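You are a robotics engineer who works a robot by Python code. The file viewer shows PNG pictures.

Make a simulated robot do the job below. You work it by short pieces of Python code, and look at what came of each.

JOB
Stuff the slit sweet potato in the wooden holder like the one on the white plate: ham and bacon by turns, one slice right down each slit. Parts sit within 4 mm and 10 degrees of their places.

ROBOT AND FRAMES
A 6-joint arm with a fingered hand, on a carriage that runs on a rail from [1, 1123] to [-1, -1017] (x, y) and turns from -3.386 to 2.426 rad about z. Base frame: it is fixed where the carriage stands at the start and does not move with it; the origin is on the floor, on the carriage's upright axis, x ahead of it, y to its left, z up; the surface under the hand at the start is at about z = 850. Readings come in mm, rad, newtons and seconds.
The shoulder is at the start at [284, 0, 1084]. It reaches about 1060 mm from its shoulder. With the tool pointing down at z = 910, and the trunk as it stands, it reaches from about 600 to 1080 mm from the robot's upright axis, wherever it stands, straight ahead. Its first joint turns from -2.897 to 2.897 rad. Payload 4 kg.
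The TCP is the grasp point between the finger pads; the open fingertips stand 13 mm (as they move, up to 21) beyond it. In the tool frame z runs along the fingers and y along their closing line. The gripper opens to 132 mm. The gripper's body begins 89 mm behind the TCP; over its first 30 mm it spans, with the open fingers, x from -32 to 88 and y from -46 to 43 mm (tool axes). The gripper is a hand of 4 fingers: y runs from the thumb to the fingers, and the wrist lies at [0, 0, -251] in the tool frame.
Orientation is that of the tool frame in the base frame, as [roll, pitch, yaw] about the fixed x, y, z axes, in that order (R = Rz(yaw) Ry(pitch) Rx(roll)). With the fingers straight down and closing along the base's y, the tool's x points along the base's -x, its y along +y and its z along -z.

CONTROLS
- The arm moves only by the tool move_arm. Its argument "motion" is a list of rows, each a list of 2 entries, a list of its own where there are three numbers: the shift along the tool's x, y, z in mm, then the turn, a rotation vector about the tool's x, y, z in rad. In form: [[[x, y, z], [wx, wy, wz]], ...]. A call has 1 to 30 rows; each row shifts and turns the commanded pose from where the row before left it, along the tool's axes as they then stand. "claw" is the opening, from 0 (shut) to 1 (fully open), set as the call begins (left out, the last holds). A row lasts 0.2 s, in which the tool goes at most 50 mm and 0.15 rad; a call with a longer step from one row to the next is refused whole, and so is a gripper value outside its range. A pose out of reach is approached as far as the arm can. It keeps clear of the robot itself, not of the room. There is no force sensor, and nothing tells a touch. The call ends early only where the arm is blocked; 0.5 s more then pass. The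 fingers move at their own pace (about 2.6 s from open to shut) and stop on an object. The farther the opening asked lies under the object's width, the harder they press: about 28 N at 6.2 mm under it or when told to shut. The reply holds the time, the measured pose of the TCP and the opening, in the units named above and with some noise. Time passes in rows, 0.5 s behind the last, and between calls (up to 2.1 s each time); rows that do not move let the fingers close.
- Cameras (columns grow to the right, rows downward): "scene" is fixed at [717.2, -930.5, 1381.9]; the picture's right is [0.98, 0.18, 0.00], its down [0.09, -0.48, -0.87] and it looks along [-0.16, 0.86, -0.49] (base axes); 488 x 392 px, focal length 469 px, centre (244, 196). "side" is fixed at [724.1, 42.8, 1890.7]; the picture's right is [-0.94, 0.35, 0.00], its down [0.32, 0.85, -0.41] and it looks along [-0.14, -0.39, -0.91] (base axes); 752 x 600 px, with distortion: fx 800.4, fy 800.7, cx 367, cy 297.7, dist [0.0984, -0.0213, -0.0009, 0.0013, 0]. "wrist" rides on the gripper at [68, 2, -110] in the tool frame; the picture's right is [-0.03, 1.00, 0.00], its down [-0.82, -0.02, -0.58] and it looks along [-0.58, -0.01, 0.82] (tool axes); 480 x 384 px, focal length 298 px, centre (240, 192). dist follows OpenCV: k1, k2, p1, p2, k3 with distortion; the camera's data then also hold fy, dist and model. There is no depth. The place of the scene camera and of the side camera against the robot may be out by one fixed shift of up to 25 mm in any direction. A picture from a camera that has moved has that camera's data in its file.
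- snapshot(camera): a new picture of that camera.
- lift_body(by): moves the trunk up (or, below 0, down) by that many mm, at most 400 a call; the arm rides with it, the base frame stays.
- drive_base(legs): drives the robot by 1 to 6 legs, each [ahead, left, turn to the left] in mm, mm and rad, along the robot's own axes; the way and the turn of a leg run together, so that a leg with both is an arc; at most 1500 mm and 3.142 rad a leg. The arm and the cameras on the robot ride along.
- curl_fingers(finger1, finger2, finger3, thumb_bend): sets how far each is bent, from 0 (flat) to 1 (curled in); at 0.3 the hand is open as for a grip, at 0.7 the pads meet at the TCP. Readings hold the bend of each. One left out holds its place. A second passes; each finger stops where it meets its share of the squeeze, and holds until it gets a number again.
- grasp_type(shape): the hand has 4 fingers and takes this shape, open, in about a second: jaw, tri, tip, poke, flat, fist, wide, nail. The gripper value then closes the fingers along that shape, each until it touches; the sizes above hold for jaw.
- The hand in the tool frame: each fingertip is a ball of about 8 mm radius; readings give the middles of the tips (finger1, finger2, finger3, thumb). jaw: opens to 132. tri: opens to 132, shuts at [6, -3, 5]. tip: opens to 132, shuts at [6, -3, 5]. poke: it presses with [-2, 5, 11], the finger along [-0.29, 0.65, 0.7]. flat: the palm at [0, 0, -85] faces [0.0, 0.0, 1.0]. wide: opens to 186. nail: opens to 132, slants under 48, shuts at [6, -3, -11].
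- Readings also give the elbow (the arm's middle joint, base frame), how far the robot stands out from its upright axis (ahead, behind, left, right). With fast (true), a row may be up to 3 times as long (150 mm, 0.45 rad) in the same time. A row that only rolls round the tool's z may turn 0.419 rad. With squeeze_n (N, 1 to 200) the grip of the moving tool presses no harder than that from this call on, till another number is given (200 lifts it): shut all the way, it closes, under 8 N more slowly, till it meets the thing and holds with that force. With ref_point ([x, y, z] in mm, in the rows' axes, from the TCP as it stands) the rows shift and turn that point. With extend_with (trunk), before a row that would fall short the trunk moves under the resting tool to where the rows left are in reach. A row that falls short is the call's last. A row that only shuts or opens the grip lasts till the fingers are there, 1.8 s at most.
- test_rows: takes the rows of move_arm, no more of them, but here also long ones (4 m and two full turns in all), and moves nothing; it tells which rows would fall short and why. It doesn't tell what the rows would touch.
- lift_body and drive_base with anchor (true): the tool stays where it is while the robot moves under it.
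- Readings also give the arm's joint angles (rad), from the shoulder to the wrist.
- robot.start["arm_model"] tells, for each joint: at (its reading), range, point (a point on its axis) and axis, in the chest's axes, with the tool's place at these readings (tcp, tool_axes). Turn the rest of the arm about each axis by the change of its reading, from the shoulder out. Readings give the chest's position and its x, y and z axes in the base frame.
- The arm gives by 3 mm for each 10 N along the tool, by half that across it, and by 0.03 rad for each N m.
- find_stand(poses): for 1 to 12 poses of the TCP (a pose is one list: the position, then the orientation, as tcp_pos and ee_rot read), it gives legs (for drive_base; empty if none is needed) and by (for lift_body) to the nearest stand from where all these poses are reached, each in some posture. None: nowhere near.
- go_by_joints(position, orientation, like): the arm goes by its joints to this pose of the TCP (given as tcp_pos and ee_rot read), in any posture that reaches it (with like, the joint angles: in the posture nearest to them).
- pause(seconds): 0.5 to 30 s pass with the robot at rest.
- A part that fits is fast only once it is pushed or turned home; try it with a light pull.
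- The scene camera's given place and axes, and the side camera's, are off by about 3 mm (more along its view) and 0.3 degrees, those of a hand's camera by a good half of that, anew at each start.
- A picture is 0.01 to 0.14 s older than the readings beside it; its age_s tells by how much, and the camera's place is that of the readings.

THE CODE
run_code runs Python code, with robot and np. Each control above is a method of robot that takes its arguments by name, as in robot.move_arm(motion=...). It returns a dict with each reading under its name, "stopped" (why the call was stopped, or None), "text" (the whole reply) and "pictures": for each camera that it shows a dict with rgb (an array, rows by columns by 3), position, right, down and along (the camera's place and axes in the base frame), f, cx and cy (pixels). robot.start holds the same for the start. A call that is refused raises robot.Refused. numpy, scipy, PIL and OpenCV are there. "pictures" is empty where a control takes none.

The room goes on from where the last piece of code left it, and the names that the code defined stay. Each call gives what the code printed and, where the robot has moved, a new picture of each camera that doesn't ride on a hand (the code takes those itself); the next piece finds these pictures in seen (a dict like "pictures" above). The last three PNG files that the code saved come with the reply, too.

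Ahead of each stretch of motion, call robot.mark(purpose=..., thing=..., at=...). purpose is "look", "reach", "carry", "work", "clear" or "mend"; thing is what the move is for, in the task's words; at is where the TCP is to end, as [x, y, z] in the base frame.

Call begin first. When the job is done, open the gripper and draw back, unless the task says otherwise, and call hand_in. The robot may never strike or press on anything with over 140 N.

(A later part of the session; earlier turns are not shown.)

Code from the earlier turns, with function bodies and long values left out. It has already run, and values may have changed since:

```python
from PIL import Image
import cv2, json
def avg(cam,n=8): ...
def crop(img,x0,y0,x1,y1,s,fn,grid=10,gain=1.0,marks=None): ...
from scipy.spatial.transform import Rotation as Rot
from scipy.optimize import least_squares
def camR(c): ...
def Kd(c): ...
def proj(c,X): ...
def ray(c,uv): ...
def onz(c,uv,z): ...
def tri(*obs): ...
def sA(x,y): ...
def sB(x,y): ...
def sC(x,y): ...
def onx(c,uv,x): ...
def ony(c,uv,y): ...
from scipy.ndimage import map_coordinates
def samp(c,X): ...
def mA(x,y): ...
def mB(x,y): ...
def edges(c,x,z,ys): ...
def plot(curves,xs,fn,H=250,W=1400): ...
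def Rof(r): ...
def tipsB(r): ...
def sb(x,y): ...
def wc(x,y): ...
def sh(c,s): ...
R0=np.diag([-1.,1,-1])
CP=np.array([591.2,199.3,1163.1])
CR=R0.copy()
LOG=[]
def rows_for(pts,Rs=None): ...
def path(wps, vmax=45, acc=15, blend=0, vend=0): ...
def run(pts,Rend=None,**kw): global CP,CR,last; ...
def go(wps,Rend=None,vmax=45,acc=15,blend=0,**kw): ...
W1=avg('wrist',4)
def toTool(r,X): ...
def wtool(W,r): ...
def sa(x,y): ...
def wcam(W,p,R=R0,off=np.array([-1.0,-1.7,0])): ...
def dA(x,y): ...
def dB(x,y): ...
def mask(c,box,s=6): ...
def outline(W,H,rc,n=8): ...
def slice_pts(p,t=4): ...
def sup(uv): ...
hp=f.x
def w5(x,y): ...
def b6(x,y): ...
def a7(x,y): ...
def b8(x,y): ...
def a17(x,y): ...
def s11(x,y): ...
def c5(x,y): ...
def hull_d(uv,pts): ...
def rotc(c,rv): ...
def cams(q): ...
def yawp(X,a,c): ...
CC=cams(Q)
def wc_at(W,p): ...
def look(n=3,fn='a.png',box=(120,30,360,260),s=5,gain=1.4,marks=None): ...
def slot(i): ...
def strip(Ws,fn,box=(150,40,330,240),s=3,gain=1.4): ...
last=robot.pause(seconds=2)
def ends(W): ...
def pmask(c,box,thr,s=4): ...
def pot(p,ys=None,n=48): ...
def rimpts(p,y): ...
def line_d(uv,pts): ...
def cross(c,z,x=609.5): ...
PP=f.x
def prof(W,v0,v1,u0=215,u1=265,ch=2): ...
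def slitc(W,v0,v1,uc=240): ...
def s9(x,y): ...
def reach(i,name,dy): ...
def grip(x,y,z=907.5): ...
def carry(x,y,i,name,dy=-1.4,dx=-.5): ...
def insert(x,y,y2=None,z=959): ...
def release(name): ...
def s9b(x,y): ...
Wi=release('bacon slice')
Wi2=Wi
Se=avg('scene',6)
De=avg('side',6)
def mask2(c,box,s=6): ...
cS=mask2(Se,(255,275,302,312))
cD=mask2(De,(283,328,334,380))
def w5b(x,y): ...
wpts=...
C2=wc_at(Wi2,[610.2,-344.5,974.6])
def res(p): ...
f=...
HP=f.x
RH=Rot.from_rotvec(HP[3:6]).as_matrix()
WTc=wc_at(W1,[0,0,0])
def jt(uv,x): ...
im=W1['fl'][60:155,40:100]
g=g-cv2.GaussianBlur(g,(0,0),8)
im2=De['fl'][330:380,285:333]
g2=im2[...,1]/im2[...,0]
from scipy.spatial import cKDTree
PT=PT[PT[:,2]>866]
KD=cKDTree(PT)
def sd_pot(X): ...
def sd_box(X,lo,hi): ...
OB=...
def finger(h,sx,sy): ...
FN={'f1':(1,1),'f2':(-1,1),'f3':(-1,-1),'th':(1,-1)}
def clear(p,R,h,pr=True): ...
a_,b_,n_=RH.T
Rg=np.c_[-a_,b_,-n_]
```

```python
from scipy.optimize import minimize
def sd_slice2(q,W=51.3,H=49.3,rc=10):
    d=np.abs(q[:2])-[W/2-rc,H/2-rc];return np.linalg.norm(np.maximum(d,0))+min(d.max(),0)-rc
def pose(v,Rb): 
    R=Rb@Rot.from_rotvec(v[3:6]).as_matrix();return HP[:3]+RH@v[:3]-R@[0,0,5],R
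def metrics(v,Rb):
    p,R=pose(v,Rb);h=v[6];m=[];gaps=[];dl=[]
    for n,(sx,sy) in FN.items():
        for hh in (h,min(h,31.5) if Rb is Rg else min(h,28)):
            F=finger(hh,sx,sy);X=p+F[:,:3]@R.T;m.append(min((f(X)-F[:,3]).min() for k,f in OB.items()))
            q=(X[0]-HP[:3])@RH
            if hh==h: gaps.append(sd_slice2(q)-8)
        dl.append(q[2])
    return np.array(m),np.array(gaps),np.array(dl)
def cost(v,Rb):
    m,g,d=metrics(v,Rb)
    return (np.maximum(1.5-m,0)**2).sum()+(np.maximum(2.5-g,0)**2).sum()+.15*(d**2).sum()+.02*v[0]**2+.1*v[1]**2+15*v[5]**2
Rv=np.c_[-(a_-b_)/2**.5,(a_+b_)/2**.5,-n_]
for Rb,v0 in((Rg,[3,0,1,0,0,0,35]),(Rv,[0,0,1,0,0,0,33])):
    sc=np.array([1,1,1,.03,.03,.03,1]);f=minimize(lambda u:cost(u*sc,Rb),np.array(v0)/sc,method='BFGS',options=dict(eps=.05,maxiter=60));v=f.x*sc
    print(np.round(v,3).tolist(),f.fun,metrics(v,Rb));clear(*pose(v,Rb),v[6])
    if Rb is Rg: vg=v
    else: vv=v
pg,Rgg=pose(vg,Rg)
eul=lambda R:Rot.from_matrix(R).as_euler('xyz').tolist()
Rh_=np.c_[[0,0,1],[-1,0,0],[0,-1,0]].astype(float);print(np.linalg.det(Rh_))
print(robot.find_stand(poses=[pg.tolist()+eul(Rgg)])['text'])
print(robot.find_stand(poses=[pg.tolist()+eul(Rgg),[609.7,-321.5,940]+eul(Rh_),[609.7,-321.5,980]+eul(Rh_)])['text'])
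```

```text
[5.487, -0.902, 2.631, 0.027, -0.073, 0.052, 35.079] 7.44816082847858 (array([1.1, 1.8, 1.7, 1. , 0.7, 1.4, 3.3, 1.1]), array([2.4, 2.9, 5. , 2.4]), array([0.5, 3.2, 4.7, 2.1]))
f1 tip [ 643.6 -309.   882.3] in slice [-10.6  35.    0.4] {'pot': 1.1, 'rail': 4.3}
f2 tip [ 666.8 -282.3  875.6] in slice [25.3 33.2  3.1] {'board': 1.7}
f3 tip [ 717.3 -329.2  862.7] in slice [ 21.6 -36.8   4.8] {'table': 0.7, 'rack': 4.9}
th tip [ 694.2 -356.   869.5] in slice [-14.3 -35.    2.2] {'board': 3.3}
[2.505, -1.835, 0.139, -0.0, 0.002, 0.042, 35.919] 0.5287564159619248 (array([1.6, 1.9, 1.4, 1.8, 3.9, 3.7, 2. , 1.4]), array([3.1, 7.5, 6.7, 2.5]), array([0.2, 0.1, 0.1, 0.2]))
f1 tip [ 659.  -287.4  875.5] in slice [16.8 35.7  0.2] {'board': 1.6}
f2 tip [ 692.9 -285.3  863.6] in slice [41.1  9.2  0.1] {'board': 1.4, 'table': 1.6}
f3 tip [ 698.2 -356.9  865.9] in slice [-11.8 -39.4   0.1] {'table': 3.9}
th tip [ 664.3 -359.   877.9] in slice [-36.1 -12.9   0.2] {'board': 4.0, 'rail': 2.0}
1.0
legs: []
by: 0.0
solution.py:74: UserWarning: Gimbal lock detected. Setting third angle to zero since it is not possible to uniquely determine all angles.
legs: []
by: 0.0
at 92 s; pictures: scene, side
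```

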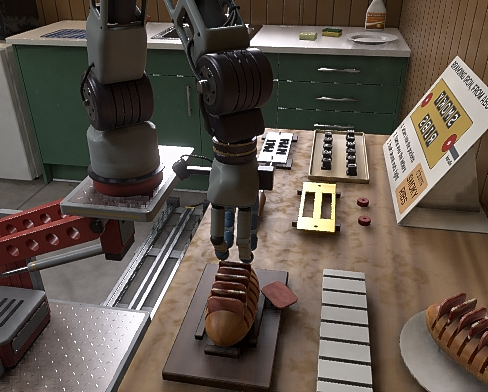

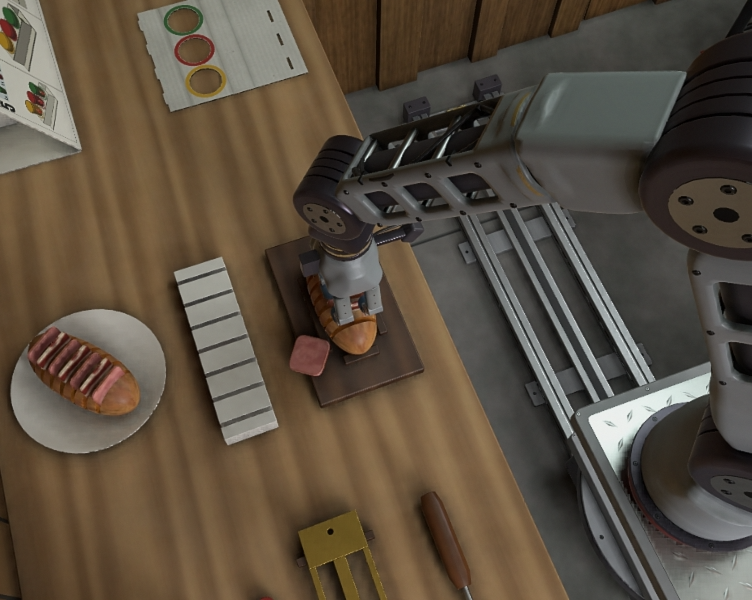

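```python
print('table',ony(CC['S'],sC(78,808),-501.2),ony(CC['D'],sB(341,1001),-250.1),ony(CC['D'],sA(360,1015),-253.9))
OB['table']=lambda X:X[:,2]-851
def cost(v,Rb):
    m,g,d=metrics(v,Rb)
    return (np.maximum(1.0-m,0)**2).sum()+(np.maximum(2.5-g,0)**2).sum()+.3*(d**2).sum()+.03*v[0]**2+.2*v[1]**2+15*v[5]**2
f=minimize(lambda u:cost(u*sc,Rg),np.array([4,0,1,0,0,0,35])/sc,method='BFGS',options=dict(eps=.05,maxiter=60));vg=f.x*sc
print(np.round(vg,3).tolist(),f.fun,metrics(vg,Rg));pg,Rgg=pose(vg,Rg);clear(pg,Rgg,vg[6]);print(pg,eul(Rgg))
AM=robot.start['arm_model'];J=[0,1,3,4,5,6]
def fk(q,base=(0,0,0)):
    R=np.eye(3);t=np.zeros(3);pts=[]
    for k,i in enumerate(J):
        ax=np.array(AM['axis'][i]);pt=np.array(AM['point'][i]);Ri=Rot.from_rotvec(ax*(q[k]-AM['at'][i])).as_matrix()
        pts.append(R@pt+t);t=t+R@(pt-Ri@pt);R=R@Ri
    o=np.array([284,-.4,1084])+base
    return R@np.array(AM['tcp'])+t+o,R@np.array(AM['tool_axes']).T,np.array(pts)+o
def ik(p,R,q0,base=(0,0,0)):
    def r(q):
        P,Q_,_=fk(q,base);return np.r_[P-p,200*Rot.from_matrix(Q_.T@R).as_rotvec()]
    return least_squares(r,q0).x
q0=np.array(last['joint angles'])[J];print(fk(q0)[0])
def follow(poses,q,base=(0,0,0),n=12):
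    for (p0,Ra),(p1,Rb) in zip(poses[:-1],poses[1:]):
        rv=Rot.from_matrix(Ra.T@Rb).as_rotvec();Qs=[]
        for t in np.linspace(0,1,n)[1:]:
            q=ik(p0+(p1-p0)*t,Ra@Rot.from_rotvec(rv*t).as_matrix(),q,base);Qs.append(q)
        Qs=np.array(Qs);print(np.round(q,2).tolist(),'min',np.round(Qs.min(0),2).tolist(),'max',np.round(Qs.max(0),2).tolist(),'wrist',fk(q,base)[2][4],'elbow',fk(q,base)[2][2])
    return q
for by in (0,-100,-200):
    print(by);b=np.array([0,by,0]);q=ik(CP,R0,q0,b)
    follow([(CP,R0),(pg-Rgg[:,2]*60,Rgg),(pg,Rgg),(pg-Rgg[:,2]*70,Rgg),(np.array([609.7,-321.5,985]),Rh_),(np.array([609.7,-321.5,940]),Rh_)],q,b)
```

```text
table [ 534.7 -501.2  850. ] [ 814.8 -250.1  850.6] [ 682.8 -253.9  851.2]
[5.886, -0.276, 1.107, -0.005, -0.035, 0.013, 35.04] 4.071192673039192 (array([0.6, 1.4, 1.1, 0.3, 0.4, 1.2, 3.2, 0.8]), array([2.4, 3.7, 4.3, 2.4]), array([0.7, 1.9, 1.6, 0.3]))
f1 tip [ 643.1 -309.8  882.8] in slice [-11.6  35.    0.7] {'pot': 0.6, 'rail': 4.1}
f2 tip [ 664.9 -282.2  875. ] in slice [24.3 34.5  1.9] {'board': 1.1}
f3 tip [ 716.3 -327.1  859.4] in slice [ 23.4 -35.6   1.5] {'table': 0.4, 'rack': 2.6}
th tip [ 694.6 -354.8  867.3] in slice [-12.6 -35.1   0.3] {'board': 3.2}
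[ 681.3 -318.4  875.9] [2.9121258231109906, -0.2188611450761222, -2.237440734942819]
[ 610.8 -344.9  974. ]
0
[0.56, 0.63, 1.7, -0.21, 1.07, -2.88] min [0.56, 0.38, 1.7, -0.21, 0.8, -2.88] max [0.79, 0.63, 1.99, -0.02, 1.07, -2.43] wrist [ 777.6 -310.4 1171.8] elbow [ 523.7 -151.  1402.2]
[0.58, 0.7, 1.77, -0.24, 0.94, -2.86] min [0.56, 0.64, 1.71, -0.24, 0.94, -2.88] max [0.58, 0.7, 1.77, -0.22, 1.06, -2.86] wrist [ 759.1 -312.  1114.8] elbow [ 536.9 -166.3 1383.8]
[0.56, 0.62, 1.68, -0.21, 1.1, -2.89] min [0.56, 0.62, 1.68, -0.24, 0.95, -2.89] max [0.58, 0.69, 1.77, -0.21, 1.1, -2.87] wrist [ 780.7 -310.2 1181.3] elbow [ 521.8 -148.7 1404.7]
[0.21, 0.76, 2.46, -1.78, 1.59, -1.5] min [0.2, 0.52, 1.76, -1.78, 0.98, -2.79] max [0.51, 0.76, 2.46, -0.36, 1.59, -1.5] wrist [609.7 -70.2 985. ] elbow [ 598.7  -67.8 1363. ]
[0.21, 0.9, 2.41, -1.78, 1.61, -1.41] min [0.21, 0.77, 2.41, -1.78, 1.59, -1.49] max [0.21, 0.9, 2.45, -1.78, 1.61, -1.41] wrist [609.7 -70.2 940. ] elbow [ 632.3  -75.  1317.4]
-100
[0.4, 0.55, 1.86, -0.17, 1.02, -2.74] min [0.4, 0.26, 1.86, -0.17, 0.73, -2.74] max [0.62, 0.55, 2.18, -0.01, 1.02, -2.26] wrist [ 777.6 -310.4 1171.8] elbow [ 519.  -200.4 1424.8]
[0.42, 0.62, 1.94, -0.2, 0.87, -2.72] min [0.4, 0.55, 1.87, -0.2, 0.87, -2.74] max [0.42, 0.62, 1.94, -0.17, 1.01, -2.72] wrist [ 759.1 -312.  1114.8] elbow [ 538.7 -213.8 1405.9]
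[0.4, 0.54, 1.85, -0.17, 1.04, -2.74] min [0.4, 0.54, 1.85, -0.19, 0.89, -2.74] max [0.42, 0.61, 1.93, -0.17, 1.04, -2.72] wrist [ 780.7 -310.2 1181.3] elbow [ 516.2 -198.5 1427.3]
[-0.09, 0.76, 2.47, -1.48, 1.56, -1.48] min [-0.09, 0.48, 1.9, -1.48, 1.01, -2.64] max [0.34, 0.76, 2.47, -0.32, 1.56, -1.48] wrist [609.7 -70.2 985. ] elbow [ 604.3  -70.7 1363.1]
[-0.09, 0.9, 2.43, -1.48, 1.55, -1.39] min [-0.09, 0.77, 2.43, -1.48, 1.55, -1.47] max [-0.09, 0.9, 2.47, -1.48, 1.56, -1.39] wrist [609.7 -70.2 940. ] elbow [ 639.   -67.5 1317. ]
-200
[0.22, 0.5, 1.96, -0.11, 0.99, -2.59] min [0.22, 0.17, 1.96, -0.11, 0.69, -2.59] max [0.4, 0.5, 2.32, -0.0, 0.99, -2.05] wrist [ 777.6 -310.4 1171.8] elbow [ 515.4 -252.  1437.8]
[0.23, 0.57, 2.04, -0.13, 0.84, -2.58] min [0.22, 0.5, 1.97, -0.13, 0.84, -2.59] max [0.23, 0.57, 2.04, -0.11, 0.98, -2.58] wrist [ 759.1 -312.  1114.8] elbow [ 540.2 -260.6 1418.8]
[0.22, 0.49, 1.95, -0.11, 1.02, -2.6] min [0.22, 0.49, 1.95, -0.13, 0.85, -2.6] max [0.23, 0.56, 2.03, -0.11, 1.02, -2.58] wrist [ 780.7 -310.2 1181.3] elbow [ 511.8 -250.7 1440.3]
[-0.38, 0.77, 2.41, -1.19, 1.56, -1.54] min [-0.38, 0.46, 1.98, -1.19, 1.02, -2.48] max [0.15, 0.77, 2.41, -0.25, 1.56, -1.54] wrist [609.7 -70.2 985. ] elbow [ 583.5  -80.7 1362.1]
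[-0.38, 0.89, 2.37, -1.19, 1.53, -1.46] min [-0.38, 0.78, 2.37, -1.19, 1.53, -1.53] max [-0.38, 0.89, 2.4, -1.19, 1.56, -1.46] wrist [609.7 -70.2 940. ] elbow [ 614.4  -68.3 1318.1]
at 92 s; pictures: none, as the robot has not moved
```

```python
vg2=vg.copy();vg2[0]=5.0
pg,Rgg=pose(vg2,Rg)
ph=pg-Rgg[:,2]*22
pts=path([pg-Rgg[:,2]*100+[-8,0,5],ph],vmax=16,acc=5,blend=40)
n=len(pts);rv=Rot.from_matrix(CR.T@Rgg).as_rotvec()
fr=np.clip(np.arange(1,n+1)/(n-3),0,1);fr=.5*fr+.5*(3*fr**2-2*fr**3)
Rs=[CR@Rot.from_rotvec(rv*t).as_matrix() for t in fr]
print(n,np.diff(np.r_[0,fr]).max()*np.linalg.norm(rv),[min(min(d.values()) for d in clear(p,R,35,False).values()) for p,R in zip(pts,Rs)])
def run2(pts,Rs,**kw):
    global CP,CR,last
    rows,p,R=rows_for(pts,Rs)
    last=robot.move_arm(motion=rows,**kw); CP,CR=p,R; LOG.append(last)
    print('t',last['time'],'stopped',last['stopped'],'cmd',CP,'tcp',last['tcp_pos'],'roterr',np.round(Rot.from_matrix(CR.T@Rof(last)).as_rotvec(),3).tolist(),'w',last['gripper_width'],'tips',last['fingertips'],last['joint angles'])
t=robot.test_rows(motion=rows_for(pts+[pg],Rs+[Rgg])[0]);print(t['text'])
```

```text
13 0.11536267876140849 [15.9, 16.7, 16.8, 17.9, 28.0, 41.9, 42.1, 38.0, 32.6, 20.3, 11.8, 7.7, 6.3]
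every row is in reach
fingertips at the last pose, as now bent (base frame): [[659.0, -324.0, 878.0], [680.0, -296.0, 869.0], [699.0, -312.0, 863.0], [677.0, -340.0, 872.0]]
at 92 s; pictures: scene, side
```

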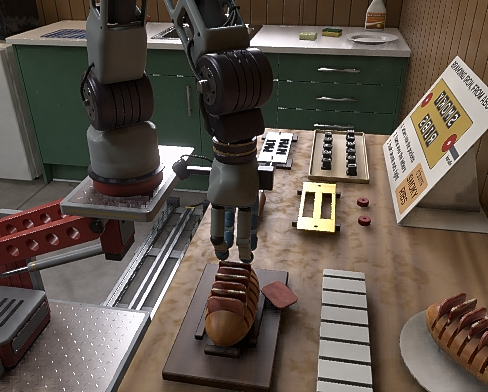

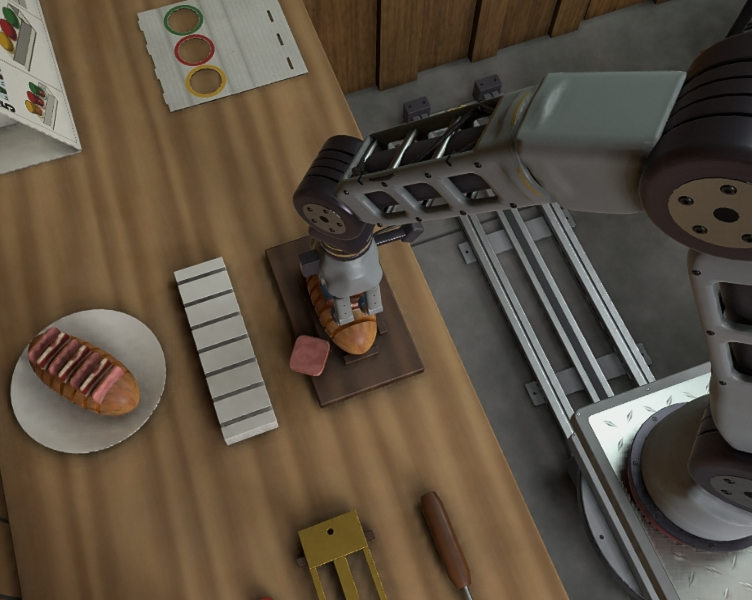

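```python
robot.mark(purpose='mend',thing='fallen ham slice',at=np.round(pg,1).tolist())
run2(pts,Rs,claw=55/132)
WC0=wc_at(W1,[0,0,0])  # calibrated wrist camera for R0 at origin
WTOOL={'position':R0.T@WC0['position'],**{k:R0.T@WC0[k] for k in('right','down','along')},'f':WC0['f'],'cx':240.,'cy':192.}
def wcam2(W,p,R):
    c=dict(W);c['position']=np.array(p)+R@WTOOL['position']
    for k in('right','down','along'): c[k]=R@WTOOL[k]
    return c
Wk=avg('wrist',4);Ck=wcam2(Wk,last['tcp_pos'],Rof(last))
crop(Wk['rgb'],90,20,400,270,4,'a.png',grid=20,gain=1.4,marks=proj(Ck,slice_pts(HP)))
```

```text
t 94.9 stopped None cmd [ 687.6 -318.5  897. ] tcp [685.8, -317.0, 897.1] roterr [0.002, 0.001, -0.0] w 55.2 tips [[18.1, 34.7, 4.4], [-17.9, 35.7, 4.5], [-18.7, -34.8, 5.0], [17.8, -35.3, 5.7]] [0.574, 0.667, 0.0, 1.756, -0.23, 0.983, -2.869]
at 95 s; pictures: scene, side, a.png
```

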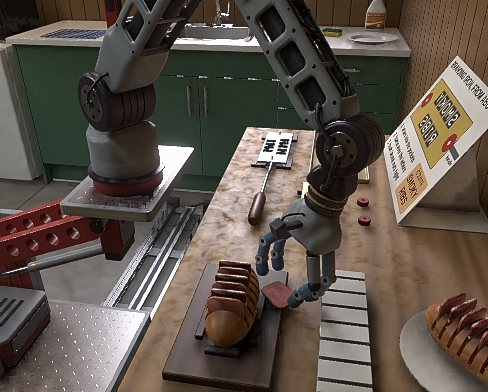

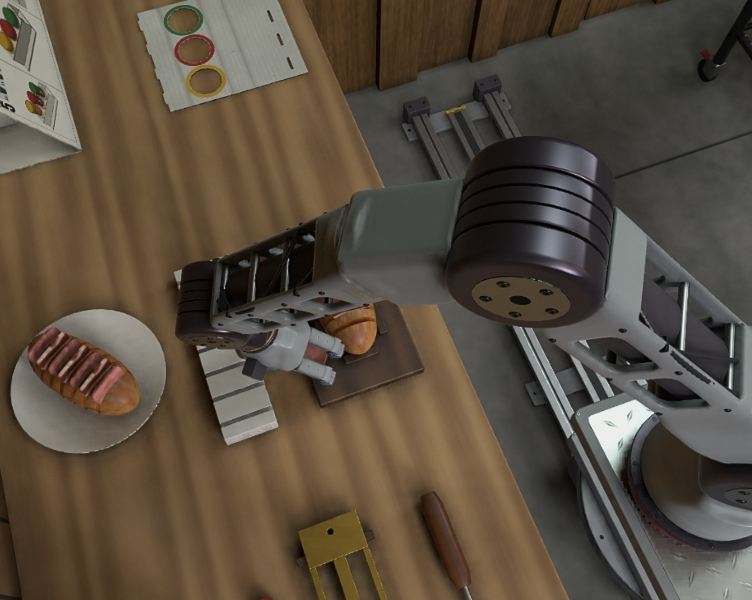

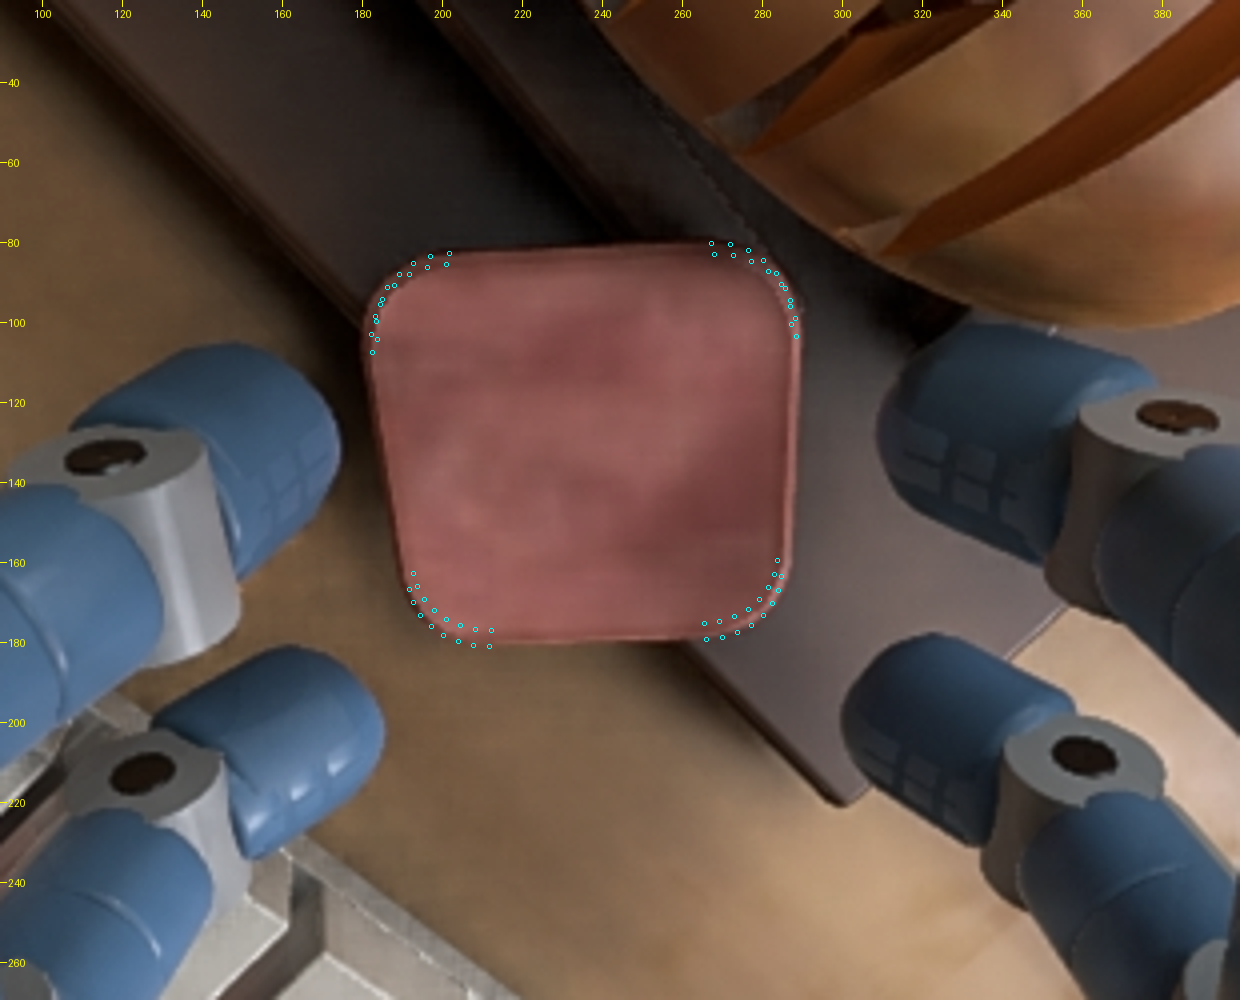

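```python
def k4(x,y): return (90+x/4-.5,20+y/4-.5)
kp=[k4(*p) for p in [(470,251),(580,246),(700,241),(745,248),(785,277),(802,330),(798,440),(793,550),(780,596),(745,626),(690,639),(590,642),(490,645),(440,634),(410,600),(398,540),(383,440),(364,330),(372,296),(410,263)]]
def fit_slice(C,pts,p0,extra=None,W=50.2,H=None,sg=.5):
    def full(p): return np.r_[p[:6],p[6] if H is None else H,W,10]
    def res(p):
        X=slice_pts(full(p));o=hull_d(proj(C,X),pts)/sg
        return np.r_[o,extra(p,X) if extra else []]
    f=least_squares(res,p0[:7],jac=lambda v:np.stack([(res(v+e*h)-res(v-e*h))/(2*h) for e,h in zip(np.eye(7),[.05]*3+[.002]*3+[.05])],1),x_scale='jac')
    print('rms',np.sqrt(np.mean(f.fun**2)));return full(f.x)
HP2=fit_slice(Ck,kp,HP,extra=lambda p,X:np.r_[(p[3:6]-HP[3:6])/.03,(p[6]-50.7)/.7])
RH2=Rot.from_rotvec(HP2[3:6]).as_matrix()
print(np.round(HP2,2).tolist(),'in tool',(HP2[:3]-last['tcp_pos'])@Rof(last),np.round(Rof(last).T@RH2,3).tolist())
print('planned in tool at hover',(HP[:3]-ph)@Rgg)
for p in [(845,803)]: print('board corner',onz(Ck,k4(*p),865.9))
print('slit1 floor end',ony(Ck,k4(882,255),-324),ony(Ck,k4(838,232),-329))
print('j1 right',Rof(last).T@(Ck['position']-last['tcp_pos']),[R0.T@onx(WC0,k4(*p),-x) for p,x in [((1177,417),27),((105,457),27),((1085,757),-9),((142,772),-9)]])
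```

```text
rms 0.8441307008911263
[675.6, -323.43, 872.72, 0.1, 0.35, 0.9, 51.12, 50.2, 10.0] in tool [ 5.8 -2.  26.5] [[-0.999, 0.025, -0.042], [0.025, 1.0, -0.005], [0.042, -0.006, -0.999]]
planned in tool at hover [ 5.   0.2 27.9]
board corner [ 682.4 -254.9  865.9]
slit1 floor end [ 639.7 -324.   895.3] [ 641.9 -329.   895.2]
j1 right [  67.3    0.8 -110.1] [array([ 27. ,  48.8, -14. ]), array([ 27. , -41.6, -17.5]), array([ -9. ,  48.3, -15. ]), array([ -9. , -48.3, -14.6])]
at 95 s; pictures: none, as the robot has not moved
```

```python
d=np.array([.8,-2.0,21.0]);p0=CP.copy()
pts=[p0+CR@(d*[min(1,t*2.2),min(1,t*2.2),t]) for t in (.1,.28,.5,.72,.9,1)]
run2(pts,[CR]*6)
Wl=avg('wrist',4);Cl=wcam2(Wl,last['tcp_pos'],Rof(last))
crop(Wl['rgb'],90,20,400,270,4,'a.png',grid=20,gain=1.4,marks=proj(Cl,slice_pts(HP2)))
Se=avg('scene',3);crop(Se['rgb'],235,235,345,335,9,'b.png',gain=1.5)
print((HP2[:3]-last['tcp_pos'])@Rof(last))
```

```text
t 96.4 stopped None cmd [ 682.1 -320.9  876.8] tcp [682.3, -319.8, 877.9] roterr [0.002, 0.001, 0.002] w 55.3 tips [[18.1, 34.7, 4.4], [-17.9, 35.7, 4.5], [-18.7, -34.8, 5.0], [17.8, -35.3, 5.7]] [0.581, 0.696, 0.0, 1.772, -0.239, 0.939, -2.862]
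[5.7 1.4 7.1]
at 96 s; pictures: scene, side, a.png, b.png
```

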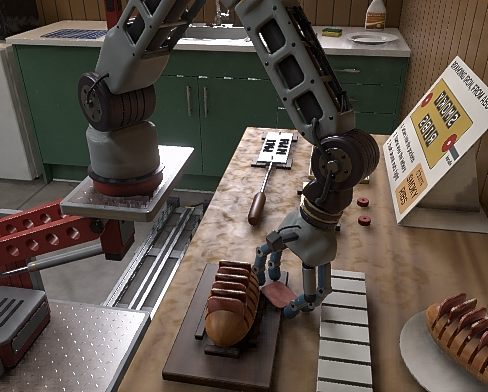

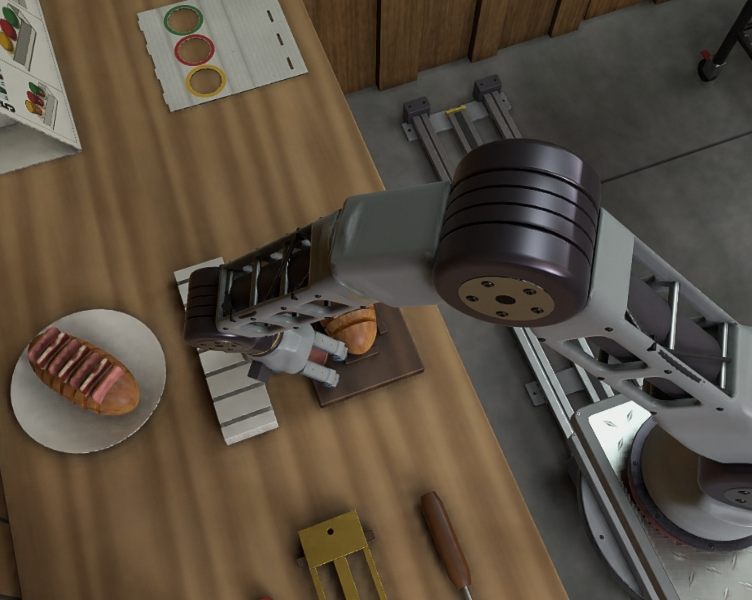

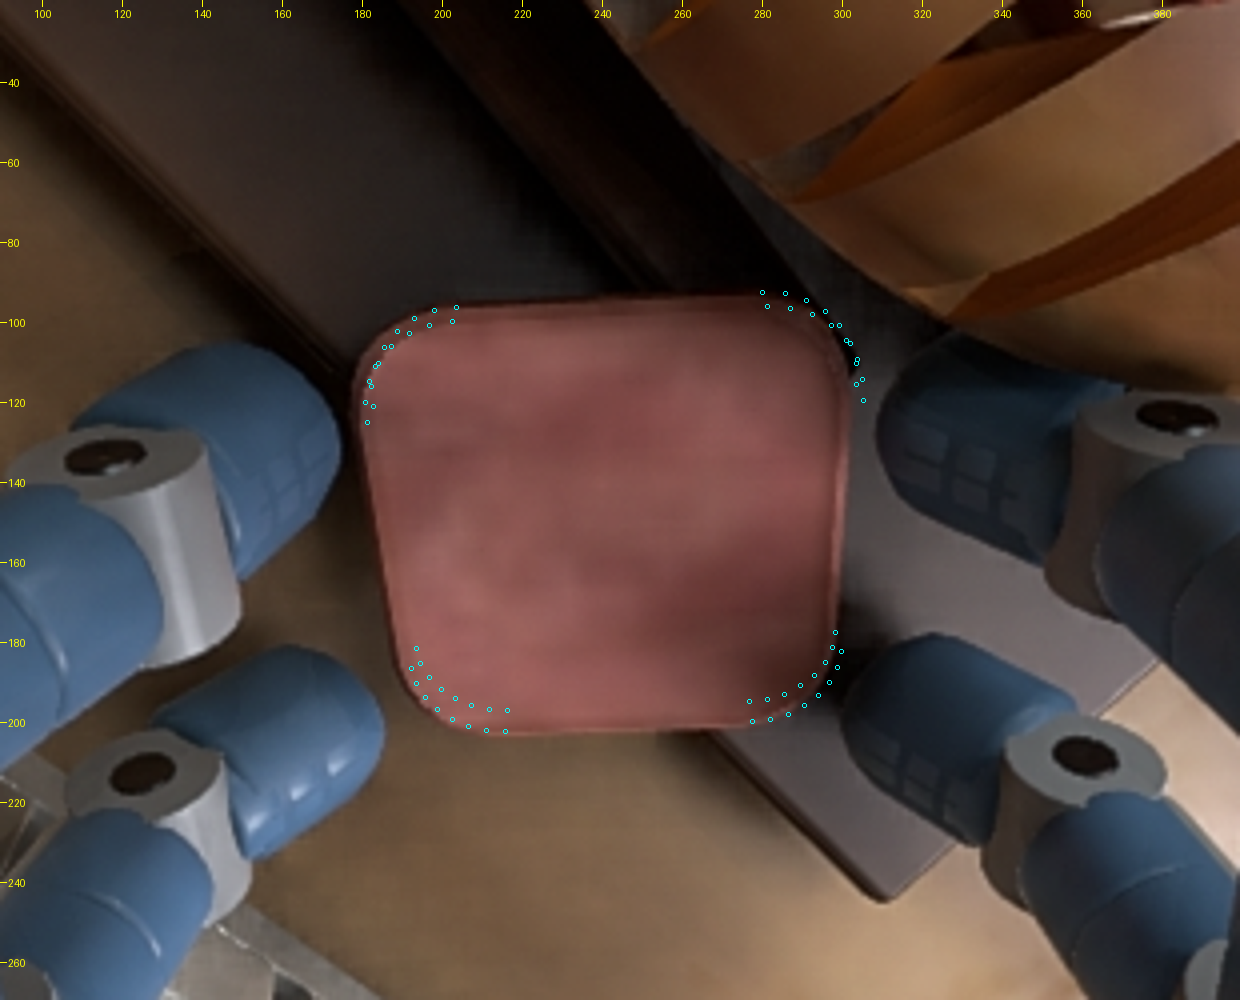

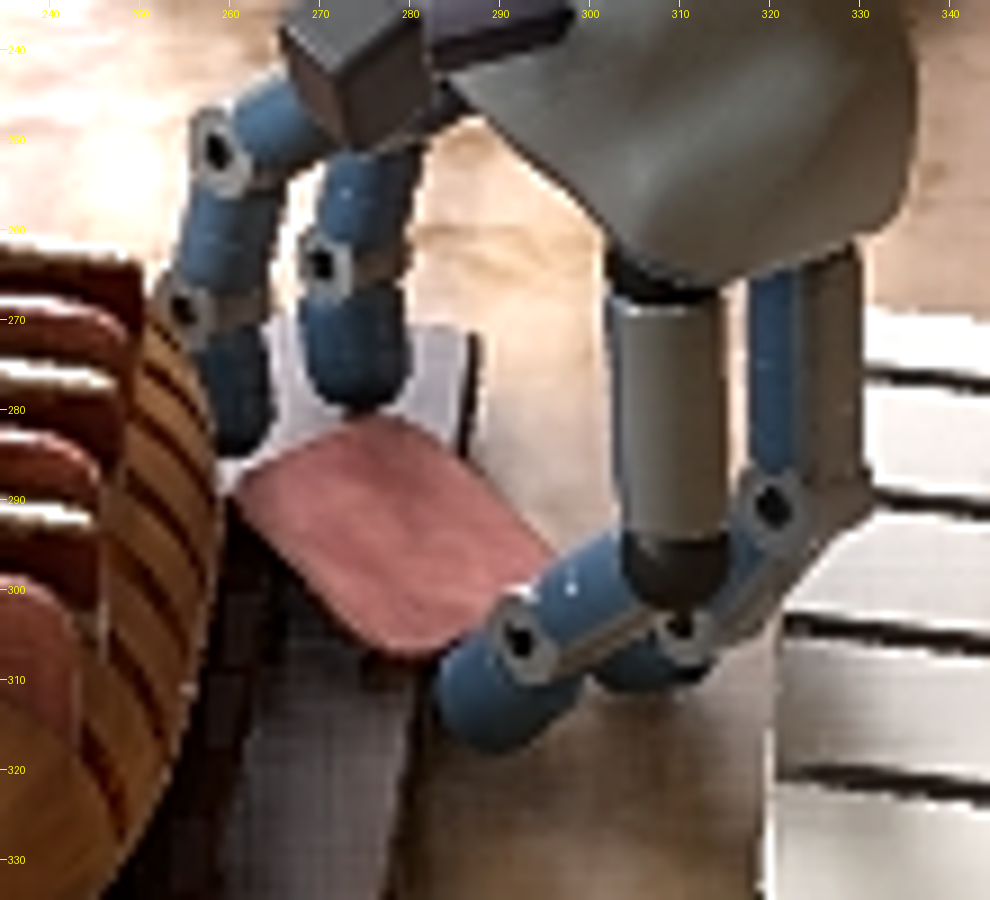

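```python
CT={**WTOOL}
def totool(p,r):
    R=Rof(r);return np.r_[(p[:3]-r['tcp_pos'])@R,Rot.from_matrix(R.T@Rot.from_rotvec(p[3:6]).as_matrix()).as_rotvec(),p[6:]]
def edge_pts(W,C,p,half=4,skip=None):
    # refine the outline: strongest colour step along the outline's normal
    uv=proj(C,slice_pts(p));h=cv2.convexHull(uv.astype(np.float32)).reshape(-1,2);h=np.vstack([h,h[:1]])
    S=np.r_[0,np.cumsum(np.linalg.norm(np.diff(h,axis=0),axis=1))];s=np.arange(0,S[-1],6)
    P=np.c_[np.interp(s,S,h[:,0]),np.interp(s,S,h[:,1])];T=np.roll(P,-1,0)-np.roll(P,1,0);N=np.c_[T[:,1],-T[:,0]];N/=np.linalg.norm(N,axis=1)[:,None]
    N*=np.sign(((P-P.mean(0))*N).sum(1))[:,None];a=W['fl'];red=cv2.GaussianBlur(((a[...,0]-a[...,1])/(a[...,0]+25)).astype(np.float32),(0,0),.6);o=[]
    t=np.arange(-half,half,.1)
    for q,nn in zip(P,N):
        g=map_coordinates(red,[q[1]+t*nn[1],q[0]+t*nn[0]],order=1)
        if g[:15].mean()-g[-10:].mean()>.08:
            th=(g[:15].mean()+g[-10:].mean())/2;i=np.where(g>th)[0].max();o.append(q+t[i]*nn)
    return np.array(o)
pt=totool(HP2,last);Rt0=pt[3:6].copy()
lp=[k4(*p) for p in [(470,303),(600,296),(750,292),(800,300),(835,332),(852,385),(848,500),(841,620),(825,680),(790,715),(720,730),(600,734),(500,736),(445,726),(408,690),(392,630),(372,500),(354,400),(362,358),(400,320)]]
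pt=fit_slice(CT,lp,pt,extra=lambda p,X:np.r_[Rot.from_matrix(Rot.from_rotvec(Rt0).as_matrix().T@Rot.from_rotvec(p[3:6]).as_matrix()).as_rotvec()/.02,(p[6]-50.9)/.5])
Rt=Rot.from_rotvec(pt[3:6]).as_matrix();print(np.round(pt,2).tolist(),np.round(Rt,3).tolist())
print('tips in slice',(np.array(last['fingertips'])-pt[:3])@Rt)
```

```text
rms 0.8418137426640179
[6.16, 0.38, 5.87, -0.04, -3.12, 0.02, 51.18, 50.2, 10.0] [[-0.999, 0.028, -0.024], [0.028, 1.0, -0.01], [0.024, -0.011, -1.0]]
tips in slice [[-11.   34.7   0.8]
 [ 25.   34.7   1.6]
 [ 23.8 -35.8   1.8]
 [-12.6 -35.3   0.3]]
at 96 s; pictures: none, as the robot has not moved
```

```python
p1=CP+CR@[0,0,.4]
run2([p1]*3,[CR]*3,claw=38/132,squeeze_n=5)
Wm=avg('wrist',3)
crop(Wm['rgb'],120,60,370,250,4,'a.png',grid=20,gain=1.4,marks=proj(CT,slice_pts(pt)))
```

```text
t 97.7 stopped None cmd [ 681.9 -320.9  876.4] tcp [681.7, -317.7, 877.8] roterr [-0.003, -0.002, 0.0] w 48.1 tips [[18.1, 33.8, 5.4], [-18.3, 32.6, 4.5], [-18.5, -27.2, 4.6], [17.8, -32.5, 4.9]] [0.583, 0.696, 0.0, 1.766, -0.236, 0.946, -2.869]
at 98 s; pictures: scene, side, a.png
```

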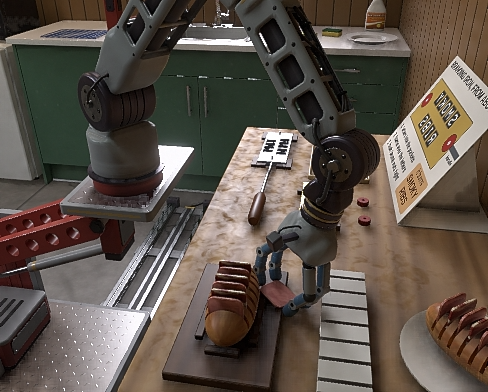

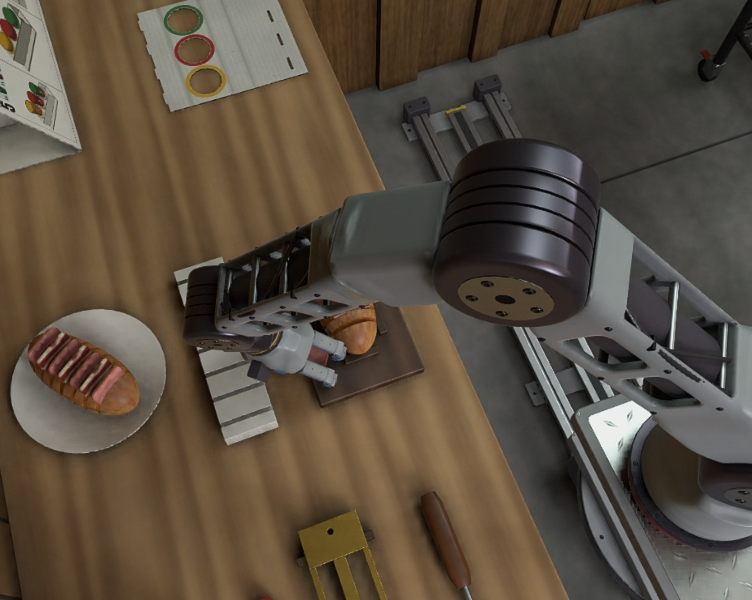

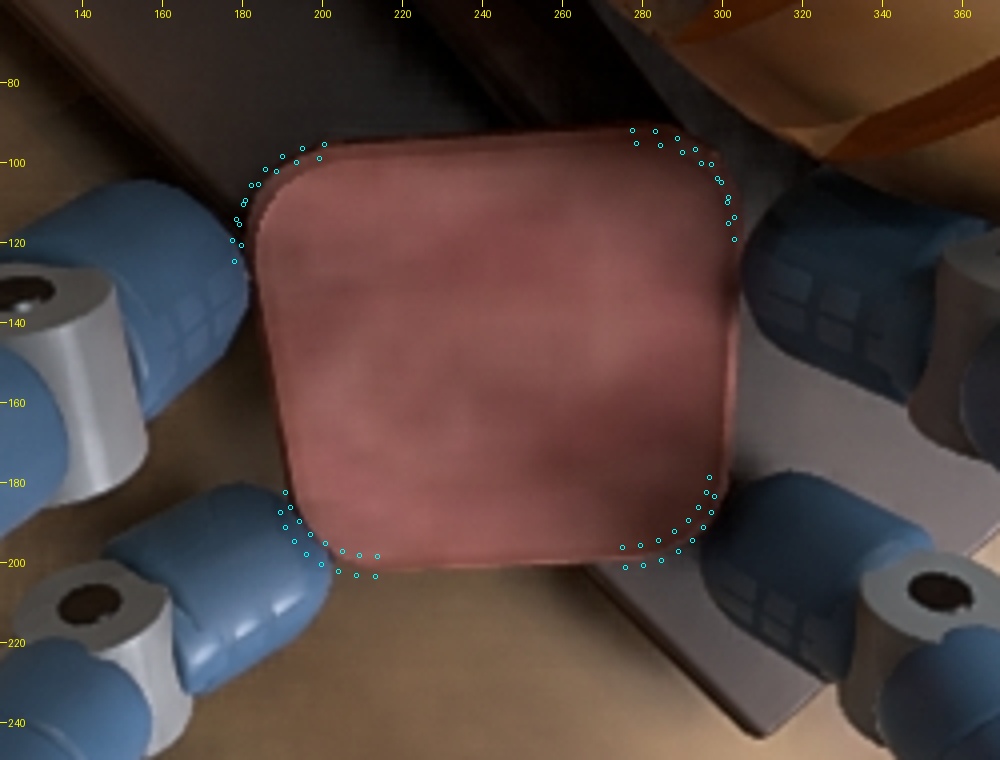

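```python
p0=CP.copy()
run2([p0-CR[:,2]*t for t in (0,1.5,4,7,10)],[CR]*5)
Wn=avg('wrist',3)
crop(Wn['rgb'],120,60,370,250,4,'a.png',grid=20,gain=1.4,marks=proj(CT,slice_pts(pt)))
Se=avg('scene',3);crop(Se['rgb'],235,235,345,335,9,'b.png',gain=1.5)
```

```text
t 99.5 stopped None cmd [ 685.  -320.7  885.9] tcp [684.9, -319.3, 886.2] roterr [0.001, -0.0, 0.002] w 39.8 tips [[17.8, 29.0, 4.7], [-18.6, 26.0, 5.2], [-17.9, -20.0, 3.8], [19.7, -28.2, 4.7]] [0.578, 0.686, 0.0, 1.759, -0.236, 0.962, -2.866]
at 100 s; pictures: scene, side, a.png, b.png
```

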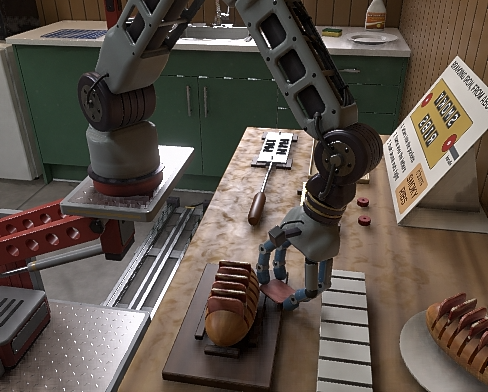

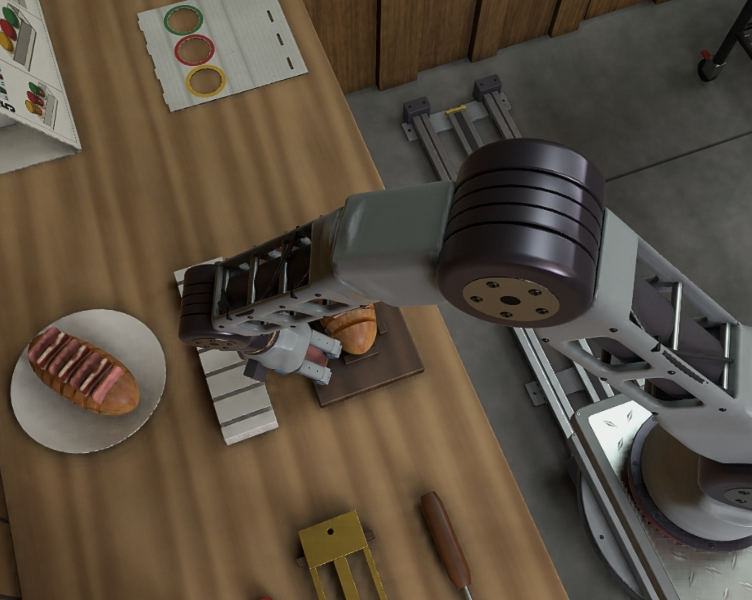

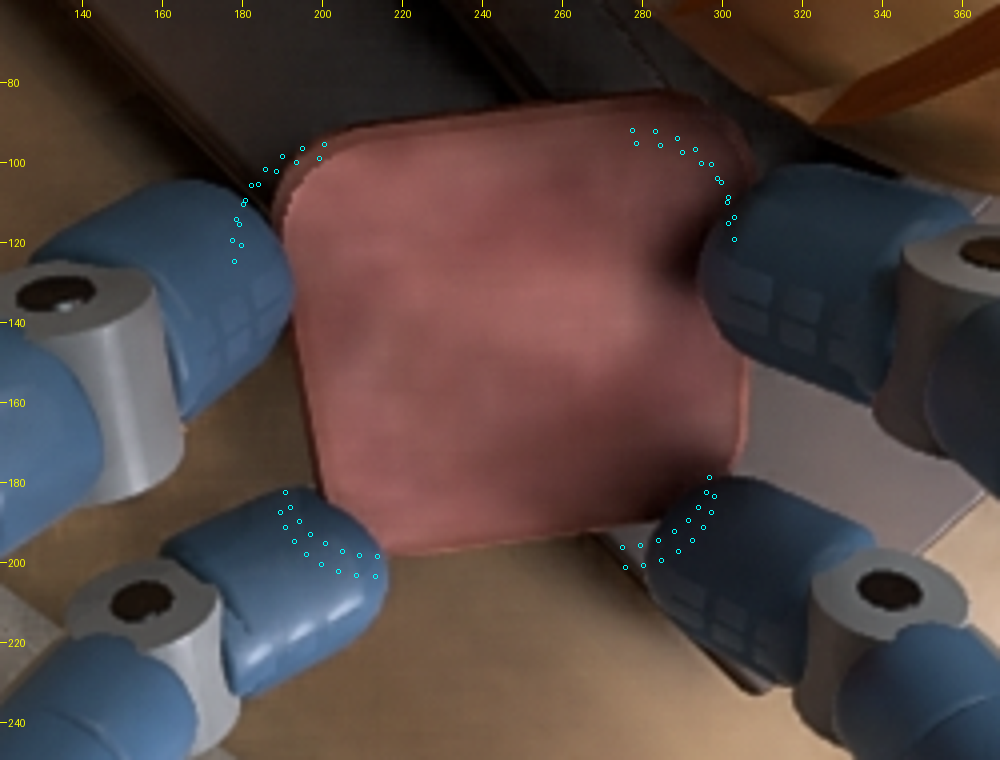

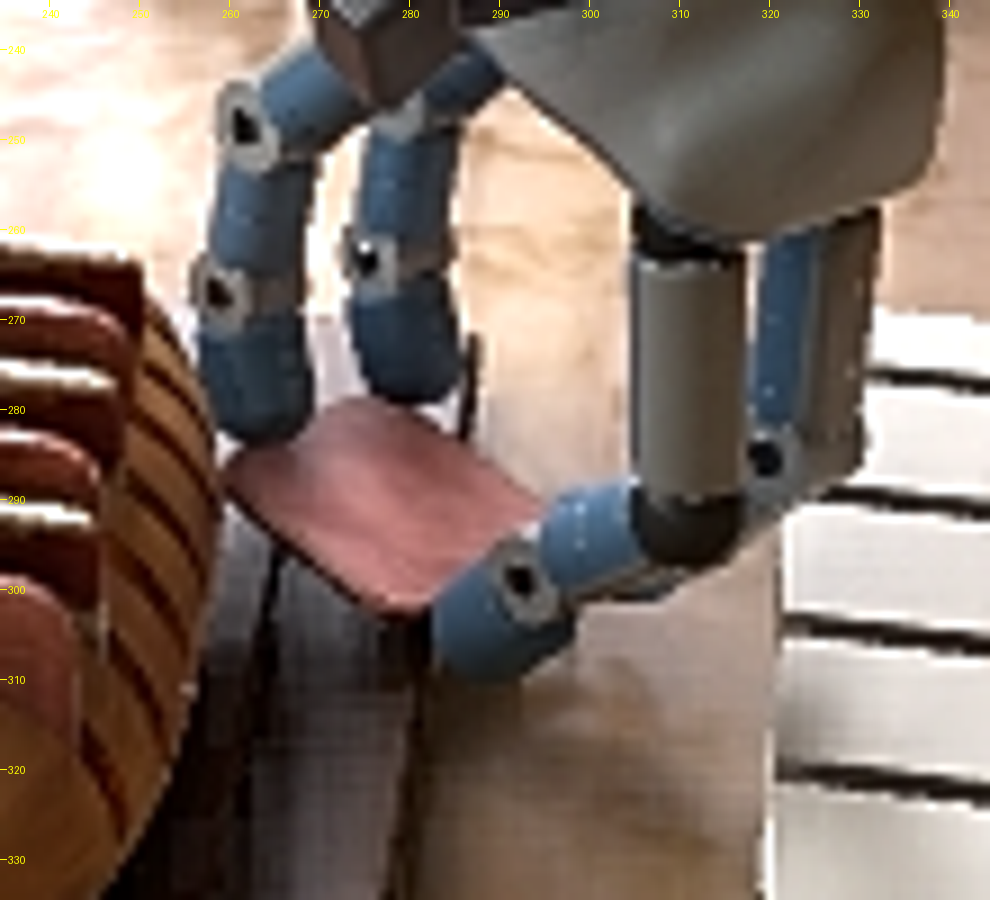

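```python
def m4(x,y): return (120+x/4-.5,60+y/4-.5)
def s9c(x,y): return (235+x/9-.5,235+y/9-.5)
Se=avg('scene',8);Wn=avg('wrist',6)
crop(Wn['rgb'],160,60,330,220,7,'a.png',grid=20,gain=1.9)
crop(Se['rgb'],250,265,310,320,16,'b.png',gain=1.7)
Cn=wcam2(Wn,(np.array(last['tcp_pos'])+CP+[0,1,.5])/2,Rof(last))
np_=[m4(*p) for p in [(370,124),(500,107),(650,91),(700,96),(740,130),(748,380),(744,440),(620,529),(520,539),(400,553),(320,490),(305,400),(274,215),(290,170),(325,139)]]
sp=[s9c(*p) for p in [(222,472),(240,452),(340,400),(370,397),(500,458),(535,492),(415,616),(385,613),(300,548),(235,495)]]
HP3=fit_slice(Cn,np_,HP2+[0,0,4,0,0,0,0,0,0],extra=lambda p,X:np.r_[hull_d(proj(CC['S'],X),sp)/.5,(p[6]-51.1)/.3])
RH3=Rot.from_rotvec(HP3[3:6]).as_matrix();print(np.round(HP3,2).tolist(),np.round(RH3,3).tolist())
print('tips in slice',(tipsB(last)-HP3[:3])@RH3)
X=slice_pts(HP3);print(X[:32][[3,11,19,27]],{k:round(float(f(X).min()),1) for k,f in OB.items()})
```

```text
rms 0.91574789364605
[673.85, -322.94, 879.43, -0.01, 0.27, 0.94, 51.0, 50.2, 10.0] [[0.558, -0.799, 0.226], [0.796, 0.592, 0.128], [-0.236, 0.109, 0.966]]
tips in slice [[ -8.7  24.3   8.1]
 [ 27.5  19.5   8.2]
 [ 24.5 -26.2   3.6]
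 [-13.5 -32.2   0.7]]
[[ 669.4 -292.   874.3]
 [ 643.  -326.9  885.1]
 [ 677.4 -354.4  880.7]
 [ 703.8 -319.5  869.9]] {'pot': 3.0, 'board': 7.2, 'rail': 9.7, 'block': 26.0, 'table': 18.6, 'rack': 40.3, 'slices': 17.5}
at 100 s; pictures: a.png, b.png
```

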